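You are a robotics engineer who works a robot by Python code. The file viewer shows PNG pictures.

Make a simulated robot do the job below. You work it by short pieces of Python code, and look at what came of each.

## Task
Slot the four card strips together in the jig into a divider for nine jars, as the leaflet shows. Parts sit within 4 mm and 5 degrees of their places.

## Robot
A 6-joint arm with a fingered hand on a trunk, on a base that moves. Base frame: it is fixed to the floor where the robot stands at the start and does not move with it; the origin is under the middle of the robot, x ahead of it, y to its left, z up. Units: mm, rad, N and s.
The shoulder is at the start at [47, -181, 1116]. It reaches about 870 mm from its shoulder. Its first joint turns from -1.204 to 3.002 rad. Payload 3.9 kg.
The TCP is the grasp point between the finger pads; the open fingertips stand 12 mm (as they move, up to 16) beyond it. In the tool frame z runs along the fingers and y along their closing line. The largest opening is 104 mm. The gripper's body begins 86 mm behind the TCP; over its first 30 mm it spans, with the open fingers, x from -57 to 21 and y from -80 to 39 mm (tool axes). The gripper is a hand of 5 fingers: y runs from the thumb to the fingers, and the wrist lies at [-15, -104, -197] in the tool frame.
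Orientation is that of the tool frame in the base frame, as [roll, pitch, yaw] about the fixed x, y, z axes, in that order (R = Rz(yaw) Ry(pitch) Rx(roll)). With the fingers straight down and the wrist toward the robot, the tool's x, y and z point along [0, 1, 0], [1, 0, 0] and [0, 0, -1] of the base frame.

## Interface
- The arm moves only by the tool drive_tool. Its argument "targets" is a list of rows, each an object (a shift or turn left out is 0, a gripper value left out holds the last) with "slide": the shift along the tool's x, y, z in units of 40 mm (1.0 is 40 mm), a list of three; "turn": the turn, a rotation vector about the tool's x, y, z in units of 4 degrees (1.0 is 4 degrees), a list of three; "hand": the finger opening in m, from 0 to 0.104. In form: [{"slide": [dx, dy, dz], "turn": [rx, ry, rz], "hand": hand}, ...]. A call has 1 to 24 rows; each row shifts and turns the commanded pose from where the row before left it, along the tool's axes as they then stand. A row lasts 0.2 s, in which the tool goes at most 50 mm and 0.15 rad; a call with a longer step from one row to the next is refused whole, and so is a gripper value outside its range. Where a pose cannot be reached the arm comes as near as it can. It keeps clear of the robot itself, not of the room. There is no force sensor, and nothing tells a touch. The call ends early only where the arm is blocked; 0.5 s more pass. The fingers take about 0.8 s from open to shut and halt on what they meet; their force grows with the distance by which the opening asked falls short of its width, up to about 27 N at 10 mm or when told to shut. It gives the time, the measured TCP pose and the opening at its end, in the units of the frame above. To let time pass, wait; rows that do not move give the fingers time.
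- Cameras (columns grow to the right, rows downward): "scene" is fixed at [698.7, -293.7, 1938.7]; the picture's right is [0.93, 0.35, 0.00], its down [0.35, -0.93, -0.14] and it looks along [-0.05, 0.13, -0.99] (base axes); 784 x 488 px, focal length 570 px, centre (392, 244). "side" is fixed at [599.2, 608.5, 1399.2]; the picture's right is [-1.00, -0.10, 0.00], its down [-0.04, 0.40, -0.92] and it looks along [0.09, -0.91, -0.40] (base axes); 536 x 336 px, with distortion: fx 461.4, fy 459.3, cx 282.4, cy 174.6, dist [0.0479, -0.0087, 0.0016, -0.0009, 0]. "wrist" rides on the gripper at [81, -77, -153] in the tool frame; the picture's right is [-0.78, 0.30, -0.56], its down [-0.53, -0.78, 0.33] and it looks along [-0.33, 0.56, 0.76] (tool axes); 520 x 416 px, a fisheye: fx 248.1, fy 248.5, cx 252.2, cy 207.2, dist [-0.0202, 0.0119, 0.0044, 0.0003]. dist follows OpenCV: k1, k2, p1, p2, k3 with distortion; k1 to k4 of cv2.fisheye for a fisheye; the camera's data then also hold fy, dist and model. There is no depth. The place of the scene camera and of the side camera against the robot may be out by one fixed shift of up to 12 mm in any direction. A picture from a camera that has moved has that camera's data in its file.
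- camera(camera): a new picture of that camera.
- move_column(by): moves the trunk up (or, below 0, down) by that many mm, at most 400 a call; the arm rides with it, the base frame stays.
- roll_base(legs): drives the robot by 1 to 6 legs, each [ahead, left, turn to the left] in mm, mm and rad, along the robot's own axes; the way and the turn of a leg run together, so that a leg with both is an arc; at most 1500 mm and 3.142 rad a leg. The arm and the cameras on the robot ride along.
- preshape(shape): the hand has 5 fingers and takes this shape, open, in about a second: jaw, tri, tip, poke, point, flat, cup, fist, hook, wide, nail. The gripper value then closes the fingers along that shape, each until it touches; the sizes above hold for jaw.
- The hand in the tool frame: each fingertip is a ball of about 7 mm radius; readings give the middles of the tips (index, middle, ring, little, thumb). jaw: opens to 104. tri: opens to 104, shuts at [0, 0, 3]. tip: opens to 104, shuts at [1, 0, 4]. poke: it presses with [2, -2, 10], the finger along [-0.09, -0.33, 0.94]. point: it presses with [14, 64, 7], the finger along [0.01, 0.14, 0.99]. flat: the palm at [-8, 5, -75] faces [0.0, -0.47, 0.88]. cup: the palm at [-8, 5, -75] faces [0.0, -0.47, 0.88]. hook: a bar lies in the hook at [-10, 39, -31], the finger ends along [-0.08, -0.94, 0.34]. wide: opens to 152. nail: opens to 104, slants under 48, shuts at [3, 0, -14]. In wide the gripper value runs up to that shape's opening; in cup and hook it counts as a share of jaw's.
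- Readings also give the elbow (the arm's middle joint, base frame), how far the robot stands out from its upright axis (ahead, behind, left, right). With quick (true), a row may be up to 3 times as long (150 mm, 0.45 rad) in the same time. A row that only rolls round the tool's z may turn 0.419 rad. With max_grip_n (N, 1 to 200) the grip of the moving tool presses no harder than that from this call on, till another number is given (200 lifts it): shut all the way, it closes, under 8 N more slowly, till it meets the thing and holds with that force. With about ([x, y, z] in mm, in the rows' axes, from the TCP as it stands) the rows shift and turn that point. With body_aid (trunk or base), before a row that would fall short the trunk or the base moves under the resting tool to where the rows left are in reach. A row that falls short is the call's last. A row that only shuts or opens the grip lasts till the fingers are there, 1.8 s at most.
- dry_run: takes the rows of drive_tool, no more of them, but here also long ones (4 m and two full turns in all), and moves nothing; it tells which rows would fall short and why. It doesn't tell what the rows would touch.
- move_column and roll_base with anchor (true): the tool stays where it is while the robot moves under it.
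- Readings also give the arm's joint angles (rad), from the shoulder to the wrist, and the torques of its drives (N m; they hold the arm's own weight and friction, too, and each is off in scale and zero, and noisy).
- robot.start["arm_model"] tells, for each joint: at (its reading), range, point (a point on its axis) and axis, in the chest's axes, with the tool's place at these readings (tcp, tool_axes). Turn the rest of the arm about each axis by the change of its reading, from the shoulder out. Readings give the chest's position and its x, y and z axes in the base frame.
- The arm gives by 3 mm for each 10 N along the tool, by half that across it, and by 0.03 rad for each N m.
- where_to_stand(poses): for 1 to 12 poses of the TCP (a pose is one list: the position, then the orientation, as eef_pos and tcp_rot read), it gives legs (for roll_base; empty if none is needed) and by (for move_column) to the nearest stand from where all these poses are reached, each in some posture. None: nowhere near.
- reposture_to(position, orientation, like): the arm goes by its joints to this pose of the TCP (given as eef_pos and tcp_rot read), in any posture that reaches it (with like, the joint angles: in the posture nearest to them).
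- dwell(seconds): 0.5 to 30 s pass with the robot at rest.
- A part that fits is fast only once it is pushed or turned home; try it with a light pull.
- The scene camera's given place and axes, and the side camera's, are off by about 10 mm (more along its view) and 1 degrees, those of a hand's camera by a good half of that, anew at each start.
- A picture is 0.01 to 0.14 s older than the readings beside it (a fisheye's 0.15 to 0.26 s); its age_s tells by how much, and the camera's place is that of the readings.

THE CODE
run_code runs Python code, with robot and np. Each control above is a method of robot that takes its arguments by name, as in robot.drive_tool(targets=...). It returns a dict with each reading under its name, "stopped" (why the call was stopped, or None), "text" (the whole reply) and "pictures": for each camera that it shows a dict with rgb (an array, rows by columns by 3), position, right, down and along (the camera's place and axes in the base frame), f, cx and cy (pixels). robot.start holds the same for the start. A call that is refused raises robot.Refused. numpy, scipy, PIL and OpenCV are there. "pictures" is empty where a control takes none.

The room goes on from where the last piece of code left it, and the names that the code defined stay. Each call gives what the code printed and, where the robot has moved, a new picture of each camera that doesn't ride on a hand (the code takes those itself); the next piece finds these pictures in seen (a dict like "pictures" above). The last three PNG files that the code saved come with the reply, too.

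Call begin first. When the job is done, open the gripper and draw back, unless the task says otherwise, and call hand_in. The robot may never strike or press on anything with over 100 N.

Request:
begin()

```text
The code runs in /workdir/runs/start0.
t: 0.0
eef_pos: [274.3, -386.1, 1226.7]
tcp_rot: [3.14, -0.001, 1.57]
finger_gap: 103.6
shape: jaw
fingertips: [[6.8, 58.2, 3.1], [-11.0, 58.7, 3.9], [-28.6, 58.9, 0.0], [-42.8, 56.9, -19.2], [0.7, -58.9, 2.7]]
joint angles: [1.107, 2.053, 0.0, 2.176, 2.14, -1.58, 0.527]
joint torques: [0.5, 6.07, -0.06, -3.0, -0.84, 0.86, 0.05]
elbow: [-60.9, -475.1, 1227.7]
trunk travel left (down, up): [-226.0, 231.0]
robot x, y, heading: [0.4, -0.1, -0.003]
stands out: [351.0, 284.0, 284.0, 559.0]
chest position: [7.0, -3.0, 1120.7]
chest axes: [[0.9902, 0.0005, -0.1396], [0.0, 1.0, 0.0037], [0.1396, -0.0037, 0.9902]]
at 0 s; pictures: scene, side
```

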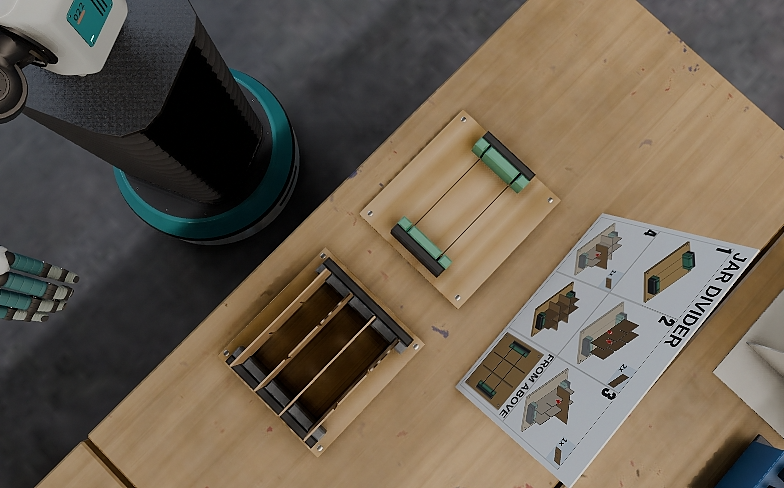

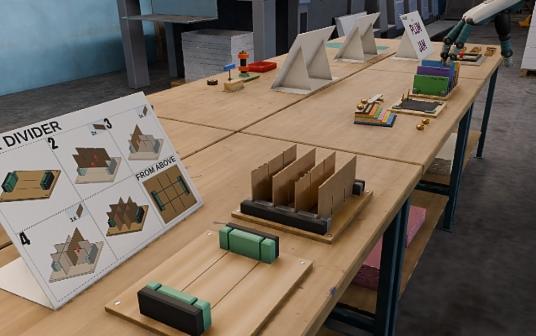

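```python
from PIL import Image
import cv2
s=robot.start
print({k:v for k,v in s.items() if k not in('pictures','text')})
for k,p in s['pictures'].items():
    print(k,{a:b for a,b in p.items() if a!='rgb'})
def crop(rgb,x0,y0,x1,y1,sc,name,rot=None):
    im=Image.fromarray(rgb).crop((x0,y0,x1,y1)).resize((int((x1-x0)*sc),int((y1-y0)*sc)),Image.LANCZOS)
    if rot: im=im.rotate(rot,expand=True,resample=Image.BICUBIC)
    im.save(name)
sc=s['pictures']['scene']['rgb']; sd=s['pictures']['side']['rgb']
crop(sc,440,195,780,488,4,'a.png',rot=125)
crop(sd,0,80,220,320,5,'b.png')
crop(sd,200,130,400,280,6,'c.png')
```

```text
{'stopped': None, 't': 0.0, 'eef_pos': [274.3, -386.1, 1226.7], 'tcp_rot': [3.14, -0.001, 1.57], 'finger_gap': 103.6, 'shape': 'jaw', 'fingertips': [[6.8, 58.2, 3.1], [-11.0, 58.7, 3.9], [-28.6, 58.9, 0.0], [-42.8, 56.9, -19.2], [0.7, -58.9, 2.7]], 'joint angles': [1.107, 2.053, 0.0, 2.176, 2.14, -1.58, 0.527], 'joint torques': [0.5, 6.07, -0.06, -3.0, -0.84, 0.86, 0.05], 'elbow': [-60.9, -475.1, 1227.7], 'trunk travel left (down, up)': [-226.0, 231.0], 'robot x, y, heading': [0.4, -0.1, -0.003], 'stands out': [351.0, 284.0, 284.0, 559.0], 'chest position': [7.0, -3.0, 1120.7], 'chest axes': [[0.9902, 0.0005, -0.1396], [0.0, 1.0, 0.0037], [0.1396, -0.0037, 0.9902]], 'arm_model': {'at': [1.10602, 2.05216, 0.0, 2.1759, 2.13942, -1.57935, 0.52691], 'range': [[-1.15192, 2.96706], [-0.40143, 2.56563], [0.0, 0.0], [0.03491, 2.51327], [-2.86234, 2.86234], [-2.00713, 2.00713], [-3.00197, 3.00197]], 'point': [[39.8, -107.5, 1.5], [39.8, -177.2, 1.7], [-1.3, -265.1, 22.6], [-83.9, -470.1, 98.2], [-27.9, -442.7, 178.2], [118.5, -391.6, 327.3], [157.5, -391.9, 288.5]], 'axis': [[-0.0005, -1.0, 0.0037], [-0.4482, -0.0031, -0.8939], [0.0, 0.0, 0.0], [-0.7921, 0.4649, 0.3956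], [0.6043, 0.5061, 0.6153], [0.3542, -0.8625, 0.3615], [0.7085, -0.0048, -0.7057]], 'slides': [False, False, False, False, False, False, False], 'tcp': [249.8, -377.8, 146.7], 'tool_axes': [[0.0008, 1.0, -0.0061], [0.99, 0.0001, 0.1411], [0.1411, -0.0061, -0.99]]}}
scene {'position': array([ 698.7, -293.7, 1938.7]), 'right': array([0.9349, 0.355 , 0.    ]), 'down': array([ 0.3515, -0.9255, -0.1411]), 'along': array([-0.0501,  0.1319, -0.99  ]), 'f': 569.6, 'cx': 392.0, 'cy': 244.0, 'age_s': 0.025}
wrist {'position': array([ 197. , -306.9, 1378.4]), 'right': array([ 0.2962, -0.7758,  0.5571]), 'down': array([-0.7755, -0.5358, -0.3338]), 'along': array([ 0.5575, -0.3331, -0.7603]), 'f': 248.1, 'cx': 252.2, 'cy': 207.2, 'fy': 248.5, 'dist': array([-0.0202,  0.0119,  0.0044,  0.0003]), 'model': 'fisheye', 'age_s': 0.213}
side {'position': array([ 599.2,  608.5, 1399.2]), 'right': array([-0.9953, -0.0967,  0.    ]), 'down': array([-0.039 ,  0.4016, -0.915 ]), 'along': array([ 0.0884, -0.9107, -0.4035]), 'f': 461.4, 'cx': 282.4, 'cy': 174.6, 'fy': 459.3, 'dist': array([ 0.0479, -0.0087,  0.0016, -0.0009,  0.    ]), 'model': 'radial', 'age_s': 0.031}
at 0 s; pictures: a.png, b.png, c.png
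```

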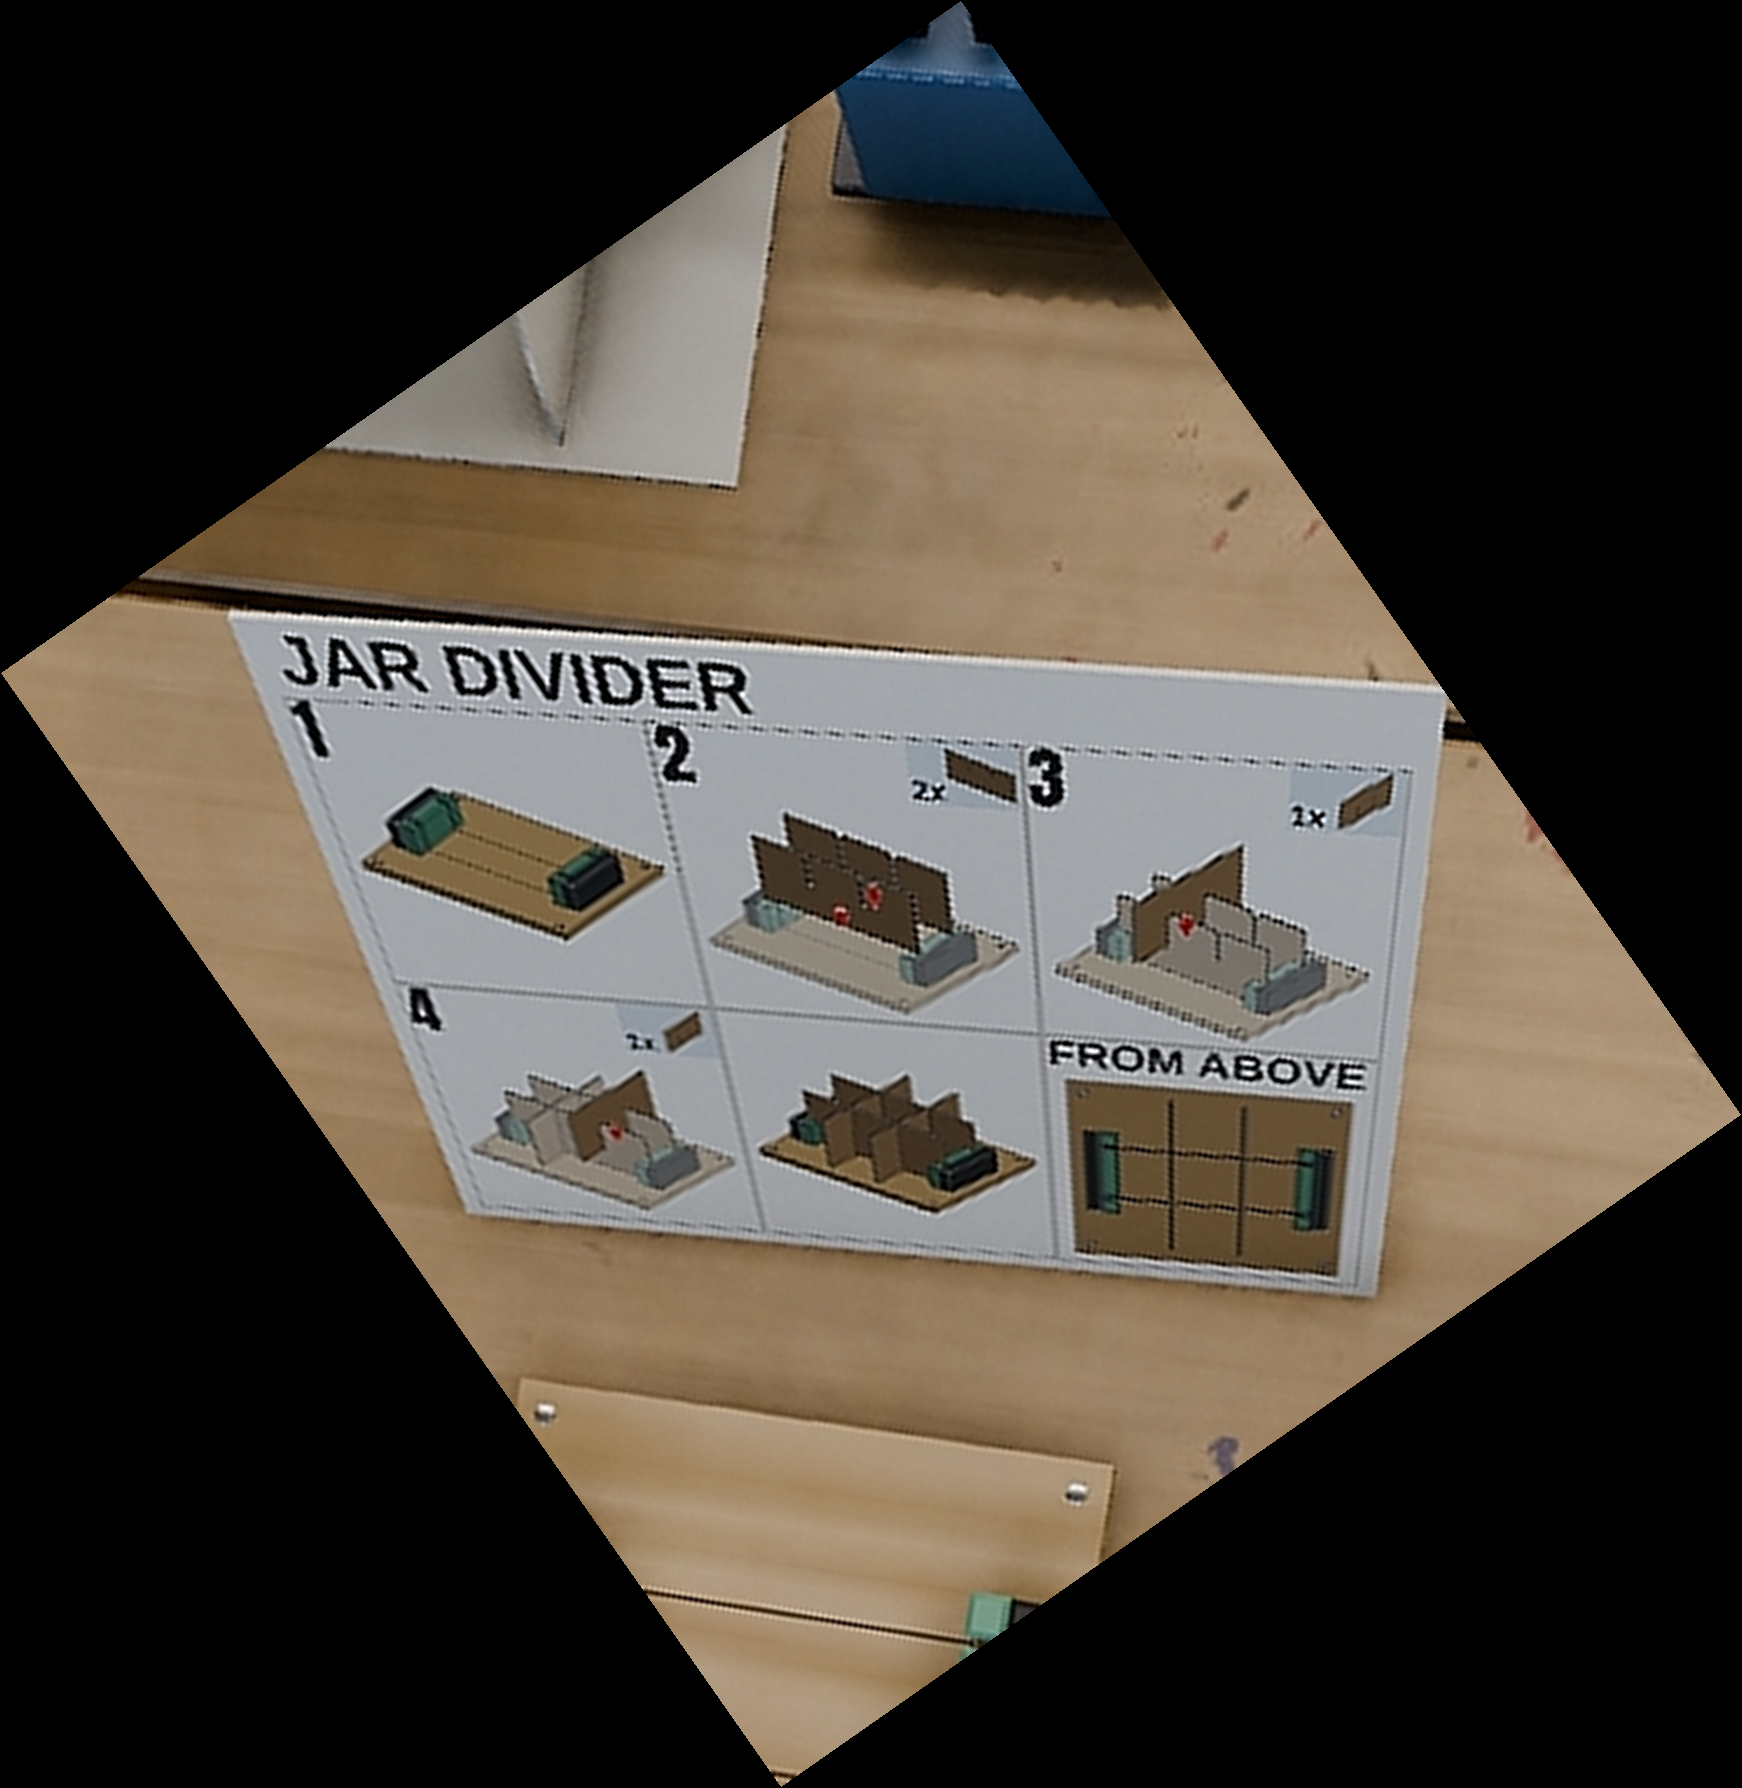

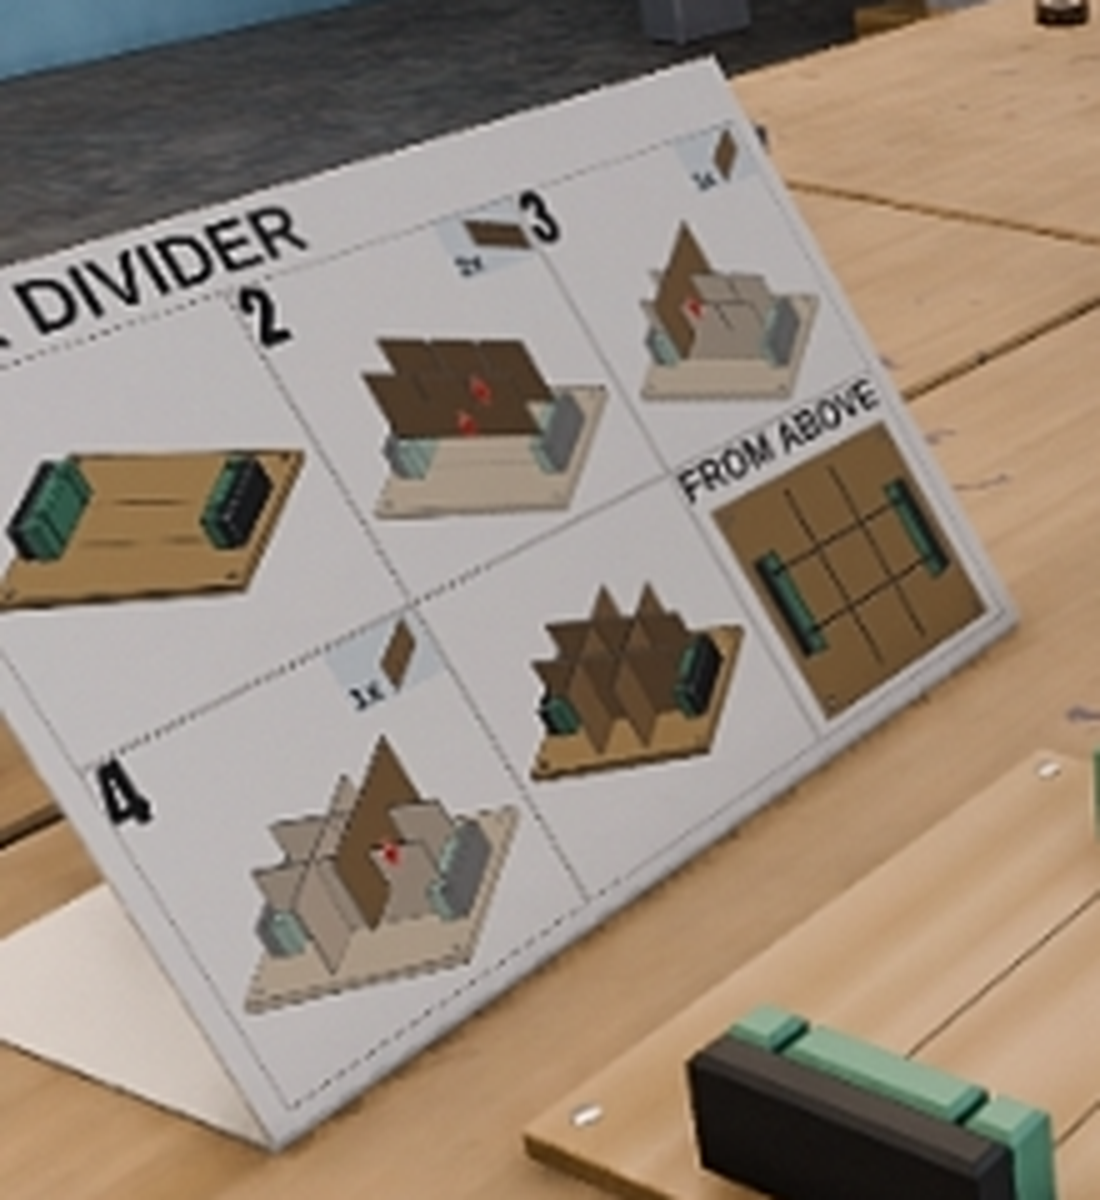

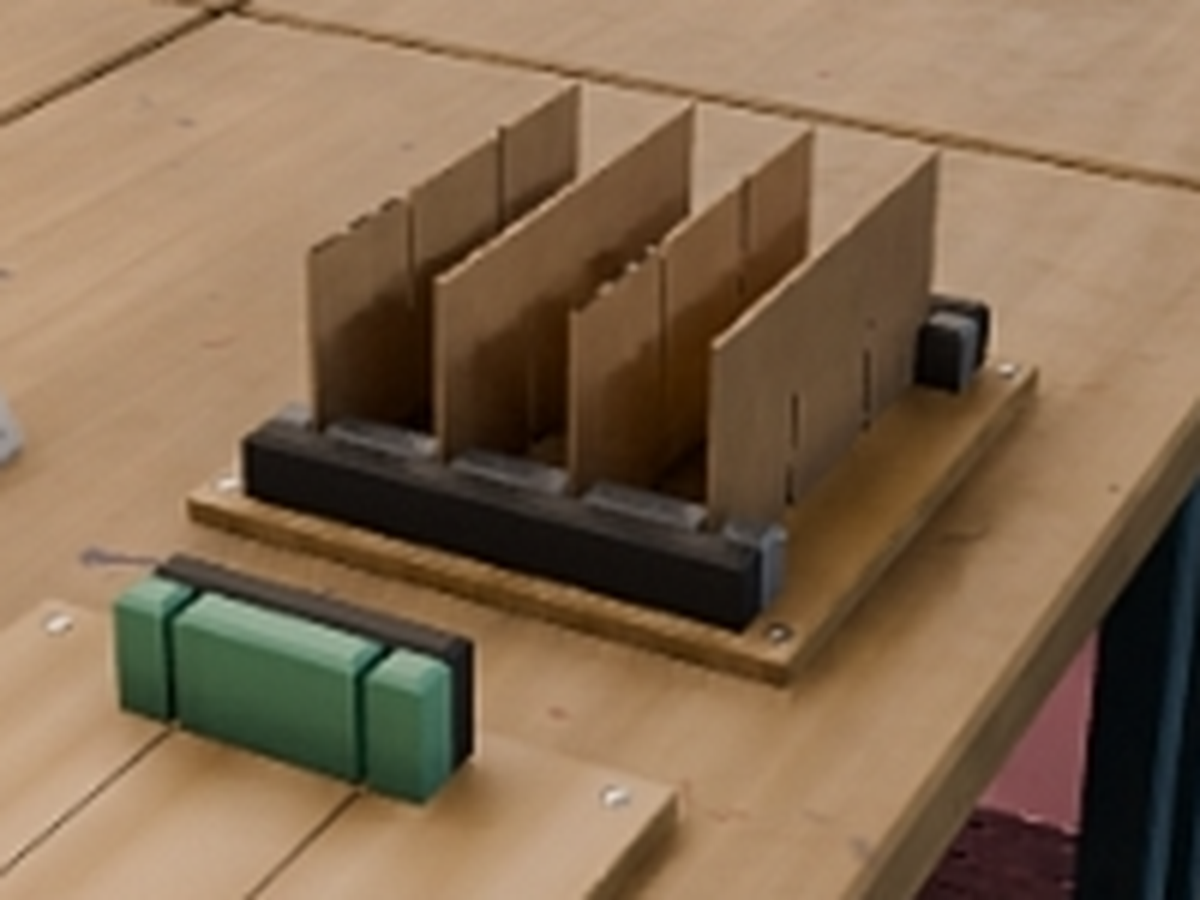

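```python
crop(sc,205,235,440,470,5,'a.png')
crop(sc,345,95,575,320,5,'b.png')
crop(sd,90,210,330,336,5,'c.png')
```

```text
at 0 s; pictures: a.png, b.png, c.png
```

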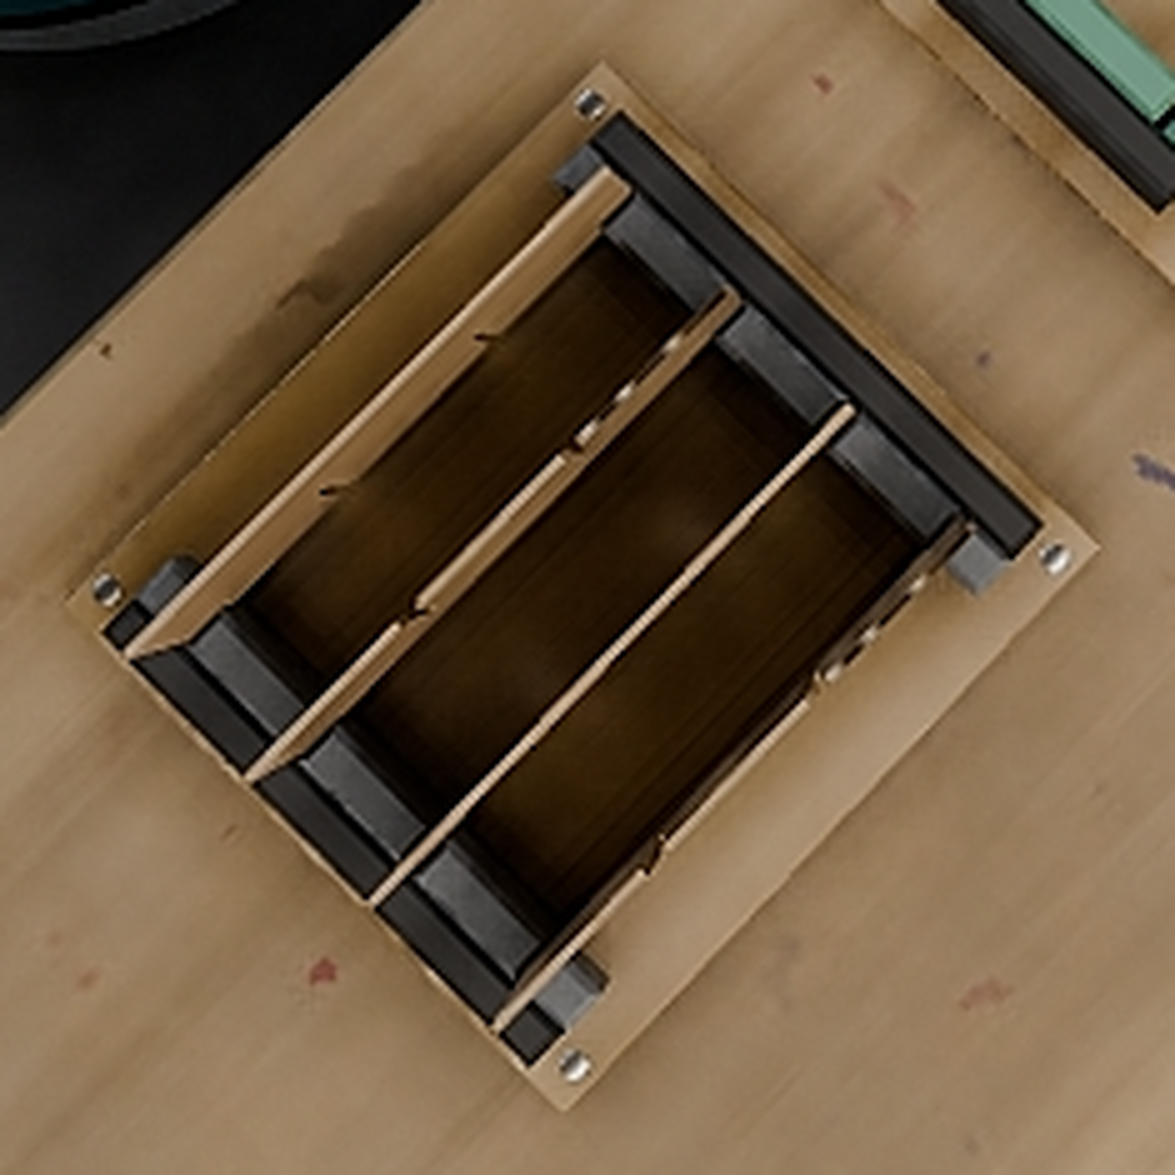

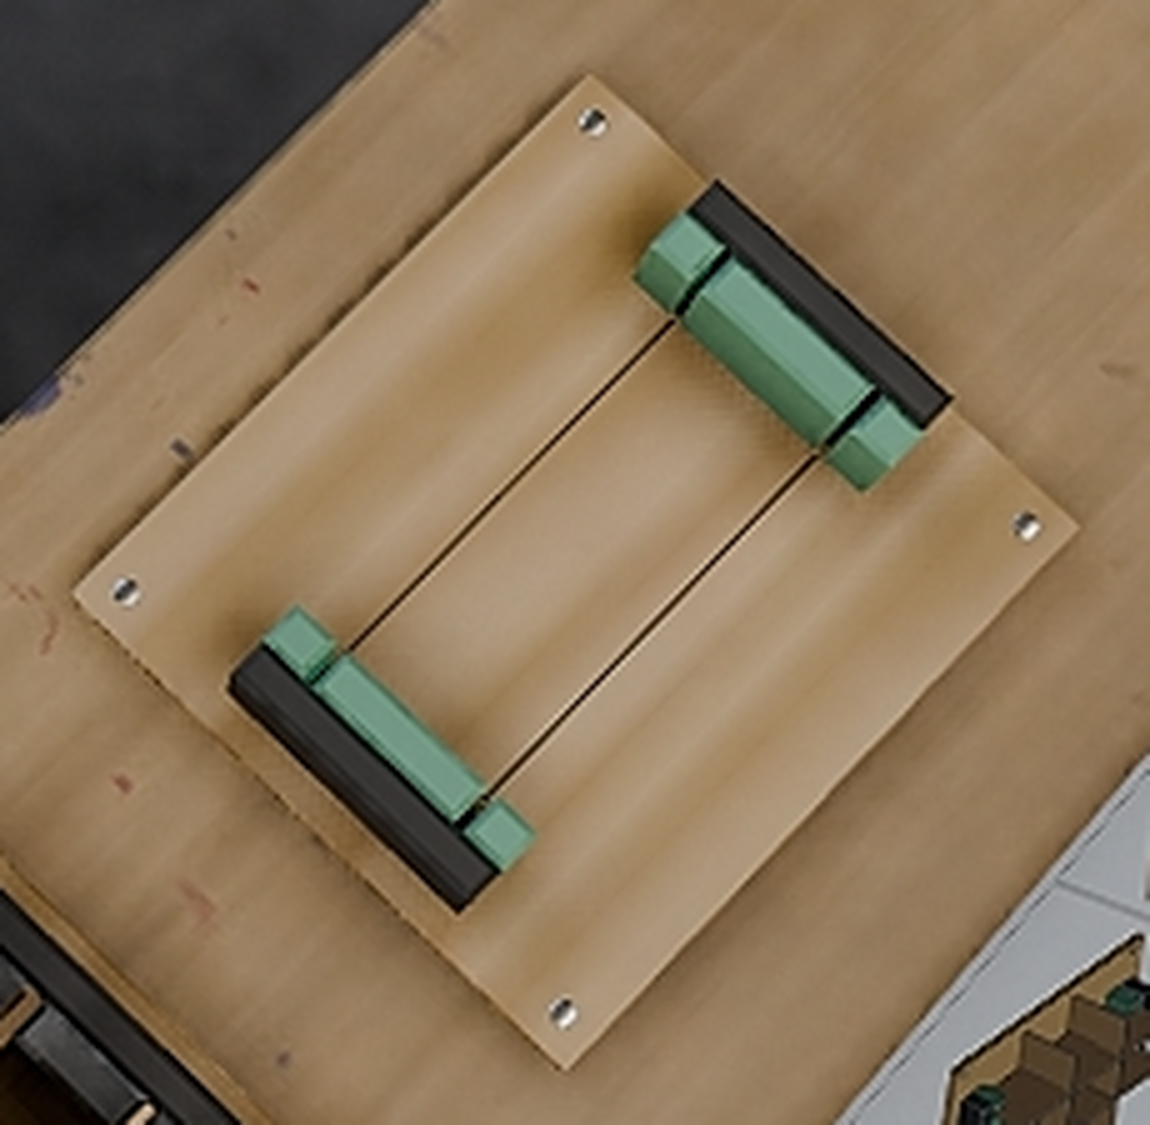

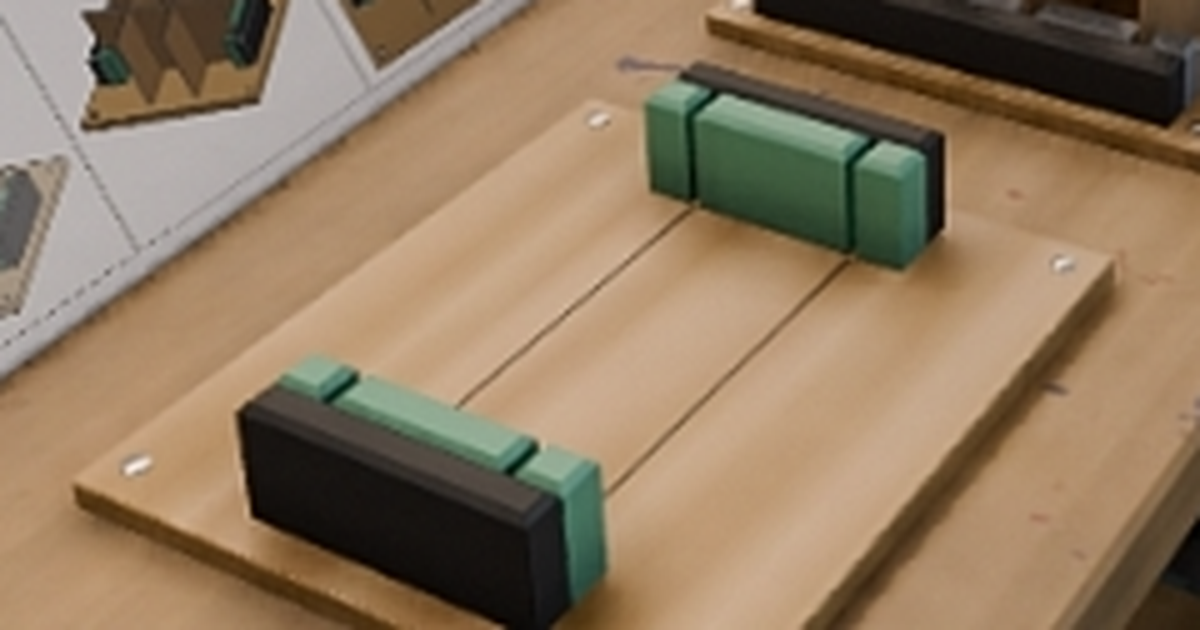

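```python
from scipy.spatial.transform import Rotation as Rot
from scipy.optimize import least_squares
np.set_printoptions(precision=2,suppress=True,linewidth=160)
def camR(p): return np.array([p['right'],p['down'],p['along']],float).T
def ray(p,uv):
    uv=np.array(uv,float).reshape(-1,1,2)
    K=np.array([[p['f'],0,p['cx']],[0,p.get('fy',p['f']),p['cy']],[0,0,1.]])
    m=p.get('model')
    if m=='fisheye':
        xy=(uv.reshape(-1,2)-[p['cx'],p['cy']])/[p['f'],p['fy']]
        td=np.linalg.norm(xy,axis=1); th=td.copy(); k=p['dist']
        for _ in range(20):
            f=th*(1+k[0]*th**2+k[1]*th**4+k[2]*th**6+k[3]*th**8)-td
            df=1+3*k[0]*th**2+5*k[1]*th**4+7*k[2]*th**6+9*k[3]*th**8
            th-=f/df
        d=np.c_[xy/np.maximum(td,1e-9)[:,None]*np.sin(th)[:,None],np.cos(th)]
    else:
        dist=np.array(p.get('dist',np.zeros(5)),float)
        xy=cv2.undistortPoints(uv,K,dist).reshape(-1,2)
        d=np.c_[xy,np.ones(len(xy))]
    d=d@camR(p).T
    d/=np.linalg.norm(d,axis=1)[:,None]
    return d[0] if len(d)==1 else d
def proj(p,X):
    X=np.array(X,float); one=X.ndim==1; X=X.reshape(-1,3)
    c=(X-p['position'])@camR(p)
    m=p.get('model')
    if m=='fisheye':
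        r=np.linalg.norm(c[:,:2],axis=1); th=np.arctan2(r,c[:,2]); k=p['dist']
        td=th*(1+k[0]*th**2+k[1]*th**4+k[2]*th**6+k[3]*th**8)
        xy=c[:,:2]/np.maximum(r,1e-9)[:,None]*td[:,None]
    else:
        xy=c[:,:2]/c[:,2:]
        if 'dist' in p:
            k1,k2,p1,p2,k3=p['dist']; x,y=xy.T; r2=x*x+y*y; g=1+k1*r2+k2*r2**2+k3*r2**3
            xy=np.c_[x*g+2*p1*x*y+p2*(r2+2*x*x),y*g+p1*(r2+2*y*y)+2*p2*x*y]
    uv=xy*[p['f'],p.get('fy',p['f'])]+[p['cx'],p['cy']]
    return uv[0] if one else uv
def onz(p,uv,z):
    d=ray(p,uv); return p['position']+d*((z-p['position'][2])/d[...,2])[...,None]
def tri(obs):
    A=np.zeros((3,3));b=np.zeros(3)
    for p,uv in obs:
        d=ray(p,uv);M=np.eye(3)-np.outer(d,d);A+=M;b+=M@p['position']
    X=np.linalg.solve(A,b)
    return X,[float(np.round(np.linalg.norm(np.cross(X-p['position'],ray(p,uv))),1)) for p,uv in obs]
S0=s['pictures']['scene'];D0=s['pictures']['side']
pairs={'j_a':((457.6,297.6),(209.4,234)),'j_b':((369.8,213.4),(302.4,262.6)),'j_c':((550.4,200.2),(117,303)),
'r_a':((205+590/5,235+103/5),(200+778/6,130+632/6)),'r_b':((205+1054/5,235+558/5),(200+228/6,130+484/6)),'r_c':((205+106/5,235+590/5),(200+1008/6,130+371/6)),
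's1n':((205+606/5,235+170/5),(200+717/6,130+342/6)),'s1f':((205+128/5,235+654/5),(200+937/6,130+152/6)),
's2n':((205+727/5,235+287/5),(200+576/6,130+311/6)),'s2f':((205+248/5,235+778/5),(200+811/6,130+129/6)),
's3n':((205+850/5,235+407/5),(200+441/6,130+277/6)),'s3f':((205+372/5,235+903/5),(200+692/6,130+105/6)),
's4n':((205+968/5,235+522/5),(200+313/6,130+248/6)),'s4f':((205+497/5,235+1028/5),(200+577/6,130+84/6))}
for k,(a,b) in pairs.items(): print(k,*tri([(S0,a),(D0,b)]))
Image.fromarray(s['pictures']['wrist']['rgb']).resize((1040,832),Image.LANCZOS).save('a.png')
```

```text
j_a [ 810.74 -200.86  899.41] [18.5, 18.5]
j_b [ 609.81 -114.91  903.6 ] [22.2, 22.2]
j_c [907.02  31.03 903.96] [15.6, 15.6]
r_a [ 558.94 -219.31  903.38] [22.9, 22.9]
r_b [ 771.04 -310.79  897.95] [19.0, 19.0]
r_c [ 463.48 -444.06  900.98] [24.2, 24.2]
s1n [ 585.39 -244.96 1000.18] [20.9, 20.9]
s1f [ 500.2  -446.35  996.15] [22.5, 22.5]
s2n [ 635.63 -266.06  998.98] [20.0, 20.0]
s2f [ 550.81 -468.41  994.99] [22.0, 22.0]
s3n [ 686.35 -287.8   999.31] [18.9, 18.9]
s3f [ 601.61 -490.08  994.73] [20.8, 20.8]
s4n [ 735.53 -308.28  999.05] [18.9, 18.9]
s4f [ 652.45 -511.62  993.72] [19.8, 19.8]
at 0 s; pictures: a.png
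```

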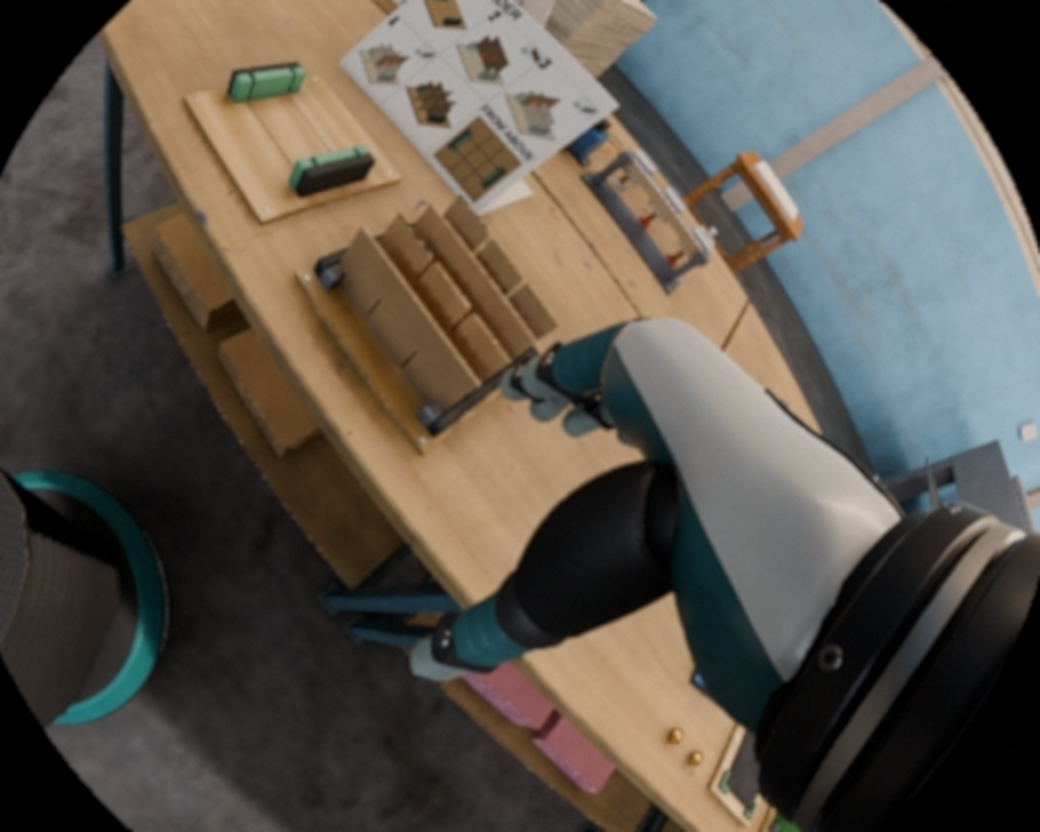

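```python
AM=s['arm_model']
def RM(rpy): return Rot.from_euler('xyz',rpy).as_matrix()
def RPY(R): return Rot.from_matrix(R).as_euler('xyz')
def down(yaw): return RM([np.pi,0,yaw])
def fk(q,allp=False):
    R=np.eye(3);t=np.zeros(3);pts=[]
    for i in range(7):
        a=np.array(AM['axis'][i]);p=np.array(AM['point'][i])
        pts.append(R@p+t)
        if np.linalg.norm(a)<.5: continue
        Ri=Rot.from_rotvec(a/np.linalg.norm(a)*(q[i]-AM['at'][i])).as_matrix()
        t=R@(p-Ri@p)+t;R=R@Ri
    o=(R@np.array(AM['tcp'])+t,R@np.array(AM['tool_axes']).T)
    return o+(pts,) if allp else o
Cp=np.array(s['chest position']);CR=np.array(s['chest axes']).T
p_,R_=fk(s['joint angles']);print(CR@p_+Cp,RPY(CR@R_))
rng=np.array(AM['range']);idx=[0,1,3,4,5,6]
def ik(P,R,Cp,CR,q0):
    Pc=CR.T@(np.array(P)-Cp);Rc=CR.T@R
    def f(x):
        q=np.zeros(7);q[idx]=x;p,r=fk(q)
        return np.r_[p-Pc,200*Rot.from_matrix(r@Rc.T).as_rotvec()]
    r=least_squares(f,np.clip(np.array(q0)[idx],rng[idx,0]+1e-3,rng[idx,1]-1e-3),bounds=(rng[idx,0],rng[idx,1]))
    q=np.zeros(7);q[idx]=r.x
    return q,np.linalg.norm(r.fun),np.linalg.svd(r.jac)[1][-1]
Y0=1.172
poses=[([543,-346,985],Y0),([694,-410,985],Y0),([543,-346,1130],Y0),([694,-410,1130],Y0),([724,-71,985],Y0),([792,-99,985],Y0),([792,-99,1130],Y0),([744,-119,985],Y0+np.pi/2),([772,-51,985],Y0+np.pi/2),([772,-51,1130],Y0+np.pi/2)]
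print(robot.where_to_stand(poses=[list(map(float,P))+[float(np.pi),0.,float(y)] for P,y in poses])['text'])
for uv in [(90,435),(300,220),(525,0)]:
    X=onz(S0,uv,888);print(X,X[:2]@[0.92,-0.388])
def stand(x,y,h,dz=0):
    Rz=RM([0,0,h]);cp=Rz@Cp+[x,y,dz];cr=Rz@CR
    print('stand',x,y,h,dz)
    q=s['joint angles']
    for P,yw in poses:
        q,e,sv=ik(P,down(yw),cp,cr,q); print('  ',P,round(yw,2),q,round(e,1),round(sv,1), cr@fk(q,True)[2][3]+cp)
stand(0,0,0);stand(130,0,0);stand(160,60,-0.4);stand(160,60,-0.4,100)
```

```text
[ 274.43 -381.26 1229.87] [3.14 0.   1.57]
legs: None
by: None
[ 265.26 -665.09  888.  ] 502.0981865769164
[ 468.16 -172.45  888.  ] 497.62299844846274
[718.62 397.21 888.  ] 507.01436526241434
stand 0 0 0 0
   [543, -346, 985] 1.17 [-0.26  2.49  0.    2.09  1.23 -0.56  1.66] 0.0 45.6 [ 177.53 -381.38 1345.93]
   [694, -410, 985] 1.17 [-0.62  2.57  0.    1.55  1.2  -0.21  1.66] 40.6 19.9 [ 259.86 -360.42 1296.28]
   [543, -346, 1130] 1.17 [ 0.04  2.57  0.    2.04  1.71 -0.57  1.23] 29.0 35.5 [ 104.16 -360.42 1389.33]
   [694, -410, 1130] 1.17 [-0.34  2.57  0.    1.62  1.43 -0.28  1.4 ] 72.9 21.3 [ 201.88 -360.42 1348.15]
   [724, -71, 985] 1.17 [-0.41  2.57  0.    1.93 -0.03 -0.19  3.  ] 210.5 24.8 [ 218.23 -360.42 1336.33]
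   [792, -99, 985] 1.17 [-0.47  2.57  0.    1.79 -0.03 -0.15  3.  ] 234.9 17.4 [ 231.   -360.42 1325.75]
   [792, -99, 1130] 1.17 [-0.29  2.57  0.    1.73  0.14  0.06  2.9 ] 238.5 5.8 [ 190.22 -360.42 1355.55]
   [744, -119, 985] 2.74 [-0.64  2.57  0.    1.57  0.92  0.78  0.85] 180.2 59.4 [ 262.82 -360.42 1292.72]
   [772, -51, 985] 2.74 [-0.61  2.57  0.    1.66  1.03  0.79  0.75] 241.9 59.3 [ 257.73 -360.42 1298.78]
   [772, -51, 1130] 2.74 [-0.41  2.57  0.    1.64  0.94  0.8   0.97] 244.6 62.5 [ 217.94 -360.42 1336.55]
stand 130 0 0 0
   [543, -346, 985] 1.17 [ 0.41  1.26  0.    2.51  0.97 -1.79  1.18] 1.2 0.0 [ 232.18 -495.62 1027.76]
   [694, -410, 985] 1.17 [ 0.94  0.49  0.    1.76  0.27 -1.95  0.33] 0.0 68.2 [ 407.04 -336.66  934.96]
   [543, -346, 1130] 1.17 [ 0.95  1.25  0.    2.4   1.32 -2.01  1.1 ] 29.1 12.4 [ 273.64 -493.98 1065.85]
   [694, -410, 1130] 1.17 [ 1.35  0.4   0.    1.52  0.09 -2.01  0.14] 34.3 80.6 [ 472.15 -309.09 1035.72]
   [724, -71, 985] 1.17 [ 1.11 -0.4   0.    1.49 -0.53 -1.94  0.33] 37.5 100.1 [444.44 -50.88 967.94]
   [792, -99, 985] 1.17 [ 1.17 -0.38  0.    1.27 -0.59 -1.73  0.4 ] 0.0 100.3 [455.44 -56.8  984.05]
   [792, -99, 1130] 1.17 [ 1.54 -0.34  0.    1.06 -0.49 -1.91  0.42] 0.0 85.6 [ 489.45  -70.38 1093.55]
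   [744, -119, 985] 2.74 [ 1.18  0.01  0.    1.44  0.73 -2.01 -0.69] 20.2 97.7 [ 476.56 -183.7   973.19]
   [772, -51, 985] 2.74 [ 1.28 -0.16  0.    1.24  0.52 -1.97 -0.73] 0.0 87.4 [ 486.05 -125.96 1007.83]
   [772, -51, 1130] 2.74 [ 1.68 -0.14  0.    0.91  0.61 -2.01 -0.64] 7.3 55.6 [ 505.26 -134.87 1135.67]
stand 160 60 -0.4 0
   [543, -346, 985] 1.17 [-0.22  2.57  0.    2.29  0.85 -0.36  1.83] 8.6 45.0 [ 178.02 -338.93 1365.6 ]
   [694, -410, 985] 1.17 [-0.5   2.57  0.    1.69  0.17  0.08  2.46] 72.3 8.0 [ 237.65 -364.14 1320.6 ]
   [543, -346, 1130] 1.17 [-0.03  2.57  0.    1.76 -0.41  0.6   3.  ] 38.3 73.3 [ 132.05 -319.49 1384.94]
   [694, -410, 1130] 1.17 [-0.3   2.57  0.    1.58  0.09  0.31  2.57] 85.2 42.4 [ 197.24 -347.05 1353.97]
   [724, -71, 985] 1.17 [-0.28  2.57  0.    2.41 -0.39 -0.54  3.  ] 246.2 46.1 [ 192.87 -345.21 1356.82]
   [792, -99, 985] 1.17 [-0.33  2.57  0.    2.3  -0.42 -0.55  3.  ] 282.0 52.1 [ 202.43 -349.25 1350.41]
   [792, -99, 1130] 1.17 [-0.01  2.57  0.    2.28 -0.21 -0.25  3.  ] 287.8 22.6 [ 127.43 -317.54 1386.3 ]
   [744, -119, 985] 2.74 [-0.43  2.57  0.    2.11 -1.49 -0.73  3.  ] 270.0 56.2 [ 223.31 -358.08 1334.04]
   [772, -51, 985] 2.74 [-0.42  2.57  0.    2.18 -1.43 -0.78  2.98] 317.8 57.9 [ 221.38 -357.26 1335.71]
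   [772, -51, 1130] 2.74 [-0.16  2.57  0.    2.24 -1.37 -0.76  3.  ] 329.6 54.4 [ 165.44 -333.61 1372.01]
stand 160 60 -0.4 100
   [543, -346, 985] 1.17 [-0.52  2.55  0.    2.2   0.36 -0.43  2.24] 0.0 62.4 [ 238.18 -368.3  1415.33]
   [694, -410, 985] 1.17 [-0.66  2.57  0.    1.71 -0.23 -0.15  2.85] 82.8 12.3 [ 265.72 -376.01 1387.27]
   [543, -346, 1130] 1.17 [-0.22  2.57  0.    1.82 -0.45  0.41  3.  ] 42.4 58.6 [ 179.29 -339.47 1464.9 ]
   [694, -410, 1130] 1.17 [-0.44  2.57  0.    1.67  0.17  0.14  2.46] 73.1 16.3 [ 225.42 -358.97 1432.19]
   [724, -71, 985] 1.17 [-0.54  2.57  0.    2.36 -0.51 -0.7   3.  ] 252.9 64.2 [ 244.84 -367.18 1413.05]
   [792, -99, 985] 1.17 [-0.55  2.57  0.    2.26 -0.52 -0.68  3.  ] 289.2 62.5 [ 246.61 -367.93 1411.09]
   [792, -99, 1130] 1.17 [-0.23  2.57  0.    2.31 -0.37 -0.47  3.  ] 281.8 44.5 [ 179.65 -339.62 1464.7 ]
   [744, -119, 985] 2.74 [-0.62  2.57  0.    2.06 -1.47 -0.76  2.9 ] 272.3 57.9 [ 258.56 -372.98 1396.84]
   [772, -51, 985] 2.74 [-0.61  2.57  0.    2.15 -1.38 -0.8   2.8 ] 322.1 58.1 [ 256.65 -372.17 1399.26]
   [772, -51, 1130] 2.74 [-0.34  2.57  0.    2.2  -1.42 -0.77  3.  ] 319.0 56.9 [ 204.36 -350.07 1449.04]
at 0 s; pictures: scene, side
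```

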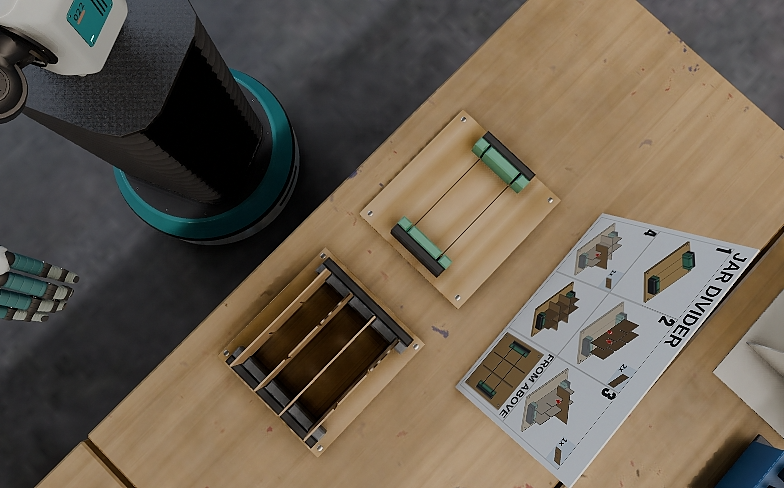

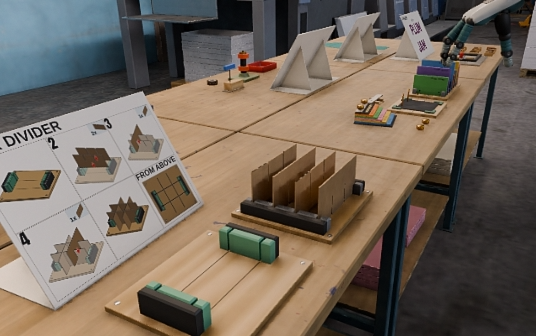

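```python
def show(r):
    print('t',r['t'],'stop',r['stopped'],'pos',r['eef_pos'],'rot',r['tcp_rot'],'gap',r['finger_gap'],'q',r['joint angles'])
log=[]
r=robot.move_column(by=110);print(r['text']);log.append(r)
r=robot.move_column(by=100);print(r['text']);log.append(r)
```

```text
t: 1.9
eef_pos: [274.8, -388.1, 1335.7]
tcp_rot: [3.14, -0.002, 1.57]
finger_gap: 103.6
shape: jaw
fingertips: [[6.8, 58.2, 3.1], [-11.0, 58.7, 3.9], [-28.6, 58.9, 0.0], [-42.8, 56.9, -19.2], [0.7, -58.9, 2.7]]
joint angles: [0.887, 2.103, 0.0, 2.161, 2.124, -1.459, 0.503]
joint torques: [0.71, 6.92, 0.0, -3.52, -0.77, 0.88, 0.0]
elbow: [-82.6, -467.1, 1362.4]
trunk travel left (down, up): [-336.0, 121.0]
robot x, y, heading: [0.4, -0.1, -0.003]
stands out: [351.0, 284.0, 284.0, 552.0]
chest position: [-19.2, -4.4, 1231.8]
chest axes: [[0.9992, 0.0002, -0.0395], [0.0, 1.0, 0.0041], [0.0395, -0.0041, 0.9992]]
t: 3.7
eef_pos: [274.1, -387.1, 1437.7]
tcp_rot: [3.14, -0.002, 1.57]
finger_gap: 103.6
shape: jaw
fingertips: [[6.8, 58.2, 3.1], [-11.0, 58.7, 3.9], [-28.6, 58.9, 0.0], [-42.8, 56.9, -19.2], [0.7, -58.9, 2.7]]
joint angles: [0.794, 2.143, 0.0, 2.149, 2.136, -1.4, 0.483]
joint torques: [0.98, 7.39, -0.1, -3.45, -0.79, 0.91, -0.03]
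elbow: [-94.9, -459.0, 1480.2]
trunk travel left (down, up): [-436.0, 21.0]
robot x, y, heading: [0.4, -0.1, -0.003]
stands out: [350.0, 284.0, 284.0, 545.0]
chest position: [-31.0, -5.4, 1332.6]
chest axes: [[1.0, 0.0, -0.0012], [0.0, 1.0, 0.004], [0.0012, -0.004, 1.0]]
at 4 s; pictures: scene, side
```

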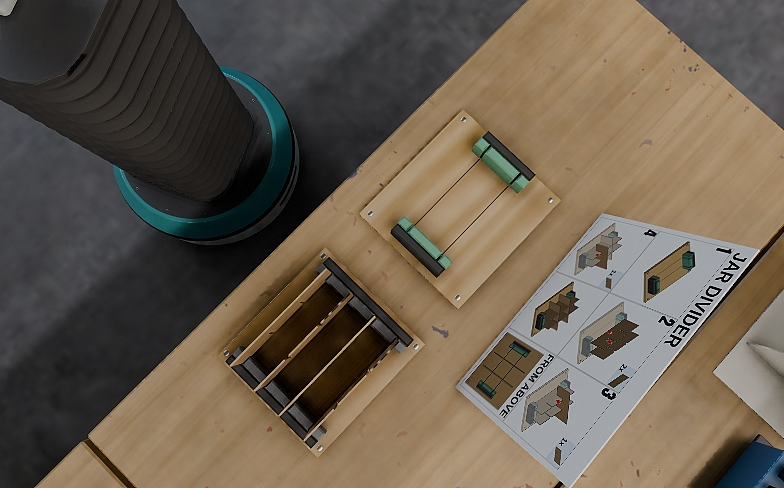

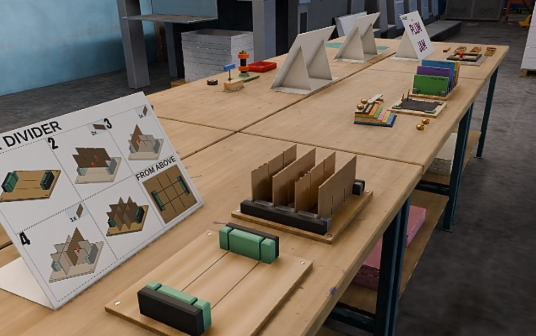

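```python
AX=np.array(AM['axis'])[idx];AX/=np.linalg.norm(AX,axis=1)[:,None];PT=np.array(AM['point'])[idx];AT=np.array(AM['at'])[idx];RG=rng[idx]
TC=np.array(AM['tcp']);TA=np.array(AM['tool_axes']).T
u_,_,v_=np.linalg.svd(TA);TA=u_@v_
def bfk(Q):
    N=len(Q);R=np.tile(np.eye(3),(N,1,1));t=np.zeros((N,3));A=[];Pp=[]
    for i in range(6):
        A.append(R@AX[i]);Pp.append(R@PT[i]+t)
        Ri=Rot.from_rotvec(np.outer(Q[:,i]-AT[i],AX[i])).as_matrix()
        t=np.einsum('nij,nj->ni',R,PT[i]-Ri@PT[i])+t;R=R@Ri
    p=R@TC+t;A=np.stack(A,2);Pp=np.stack(Pp,2)
    J=np.concatenate([np.cross(A,p[:,:,None]-Pp,axis=1),200*A],1)
    return p,R@TA,J,Pp
def bik(P,R,Q,it=40):
    Q=Q.copy()
    for k in range(it):
        p,r,J,Pp=bfk(Q)
        e=np.c_[P-p,200*Rot.from_matrix(R@r.transpose(0,2,1)).as_rotvec()]
        dq=np.linalg.solve(J.transpose(0,2,1)@J+(100 if k<it-10 else 4)*np.eye(6),np.einsum('nji,nj->ni',J,e)[...,None])[...,0]
        dq*=np.minimum(1,0.35/np.maximum(np.abs(dq).max(1),1e-9))[:,None]
        Q=np.clip(Q+dq,RG[:,0],RG[:,1])
    p,r,J,Pp=bfk(Q)
    e=np.c_[P-p,200*Rot.from_matrix(R@r.transpose(0,2,1)).as_rotvec()]
    return Q,np.linalg.norm(e,axis=1),np.linalg.svd(J)[1][:,-1],Pp
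def chest(x,y,h,z):
    cx=np.interp(z,[1120.7,1231.8,1332.6],[7,-19.2,-31]);pt=np.interp(z,[1120.7,1231.8,1332.6],[.14,.0395,.001])
    Rz=RM([0,0,h]);return Rz@[cx,-4,z]+[x,y,0],Rz@RM([0,pt,0])
nn=np.array([.9218,-.3877]);tt=np.array([.3877,.9218])
def search(poses,top=12):
    st=[(*(a*nn+b*tt),h,z,a,b) for a in (60,110,150,190) for b in range(-250,451,70) for h in np.arange(-1.0,1.21,.2) for z in (1180,1240,1300,1350)]
    P=[];R=[]
    for x,y,h,z,a,b in st:
        cp,cr=chest(x,y,h,z)
        for p,yw in poses:
            P.append(cr.T@(np.array(p)-cp));R.append(cr.T@(down(yw) if np.isscalar(yw) else yw))
    P=np.array(P);R=np.array(R)
    Q,e,sv,Pp=bik(P,R,np.tile([.8,.7,1.6,.6,-1.6,.3],(len(P),1)),30)
    m=np.minimum(Q-RG[:,0],RG[:,1]-Q).min(1)
    sc_=np.where(e<1,np.minimum(m,sv/200),-e/100).reshape(len(st),-1)
    o=np.argsort(-sc_.min(1))[:top]
    for i in o: print(np.array(st[i]),round(sc_[i].min(),2),sc_[i])
    return Q.reshape(len(st),-1,6)[o[0]]
import time;t0=time.time()
print(search(poses));print(time.time()-t0)
```

```text
[ 148.36  197.97   -0.2  1240.     60.    240.  ] 0.07 [0.25 0.27 0.18 0.24 0.14 0.23 0.23 0.16 0.11 0.07]
[  94.08   68.92   -0.   1240.     60.    100.  ] 0.04 [0.16 0.42 0.04 0.28 0.1  0.21 0.21 0.27 0.15 0.11]
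[ 221.58  243.11   -0.4  1300.    110.    310.  ] 0.03 [0.39 0.13 0.27 0.2  0.03 0.12 0.11 0.13 0.15 0.08]
[ 175.5  262.5   -0.2 1240.    60.   310. ] 0.02 [0.18 0.1  0.17 0.02 0.31 0.37 0.31 0.13 0.16 0.08]
[ 148.36  197.97   -0.2  1180.     60.    240.  ] -0.01 [ 0.17  0.31 -0.01  0.23  0.13  0.22  0.23  0.08  0.16  0.09]
[ 258.46  227.6    -0.4  1350.    150.    310.  ] -0.02 [ 0.38  0.28  0.24  0.35  0.01  0.1   0.06  0.23  0.27 -0.02]
[ 221.58  243.11   -0.4  1240.    110.    310.  ] -0.02 [ 0.33  0.23  0.12  0.2   0.01  0.1   0.11  0.11  0.16 -0.02]
[ 194.45  178.59   -0.2  1350.    110.    240.  ] -0.03 [ 0.3   0.36 -0.03  0.38  0.11  0.2   0.18  0.27  0.25  0.1 ]
[ 175.5  262.5   -0.2 1180.    60.   310. ] -0.03 [-0.02  0.2   0.17 -0.03  0.21  0.36  0.2   0.04  0.08 -0.03]
[  94.08   68.92   -0.   1300.     60.    100.  ] -0.07 [ 0.26  0.42  0.15  0.4   0.12  0.22  0.21  0.18 -0.07  0.1 ]
[ 148.36  197.97   -0.2  1300.     60.    240.  ] -0.12 [ 0.33  0.2   0.24  0.24  0.16  0.24  0.23 -0.06 -0.12  0.02]
[ 121.22  133.44   -0.2  1240.     60.    170.  ] -0.12 [ 0.32  0.36 -0.05  0.32  0.    0.12  0.12  0.11 -0.08 -0.12]
[[ 0.31  0.89  1.88  0.71 -1.44  0.42]
 [ 1.05  0.45  0.86  0.32 -1.28 -0.11]
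 [ 0.72  0.88  1.87  0.79 -1.83  0.37]
 [ 1.35  0.44  0.8   0.23 -1.5  -0.14]
 [ 0.76 -0.26  1.48 -0.37 -1.57  0.19]
 [ 0.97 -0.17  1.08 -0.28 -1.39  0.26]
 [ 1.23 -0.17  1.06 -0.26 -1.64  0.24]
 [ 1.25  0.11  0.67  0.7  -1.76 -1.29]
 [ 1.3  -0.01  0.56  0.63 -1.65 -1.25]
 [ 1.58 -0.01  0.47  0.65 -1.8  -1.14]]
4.146612167358398
at 4 s; pictures: none, as the robot has not moved
```

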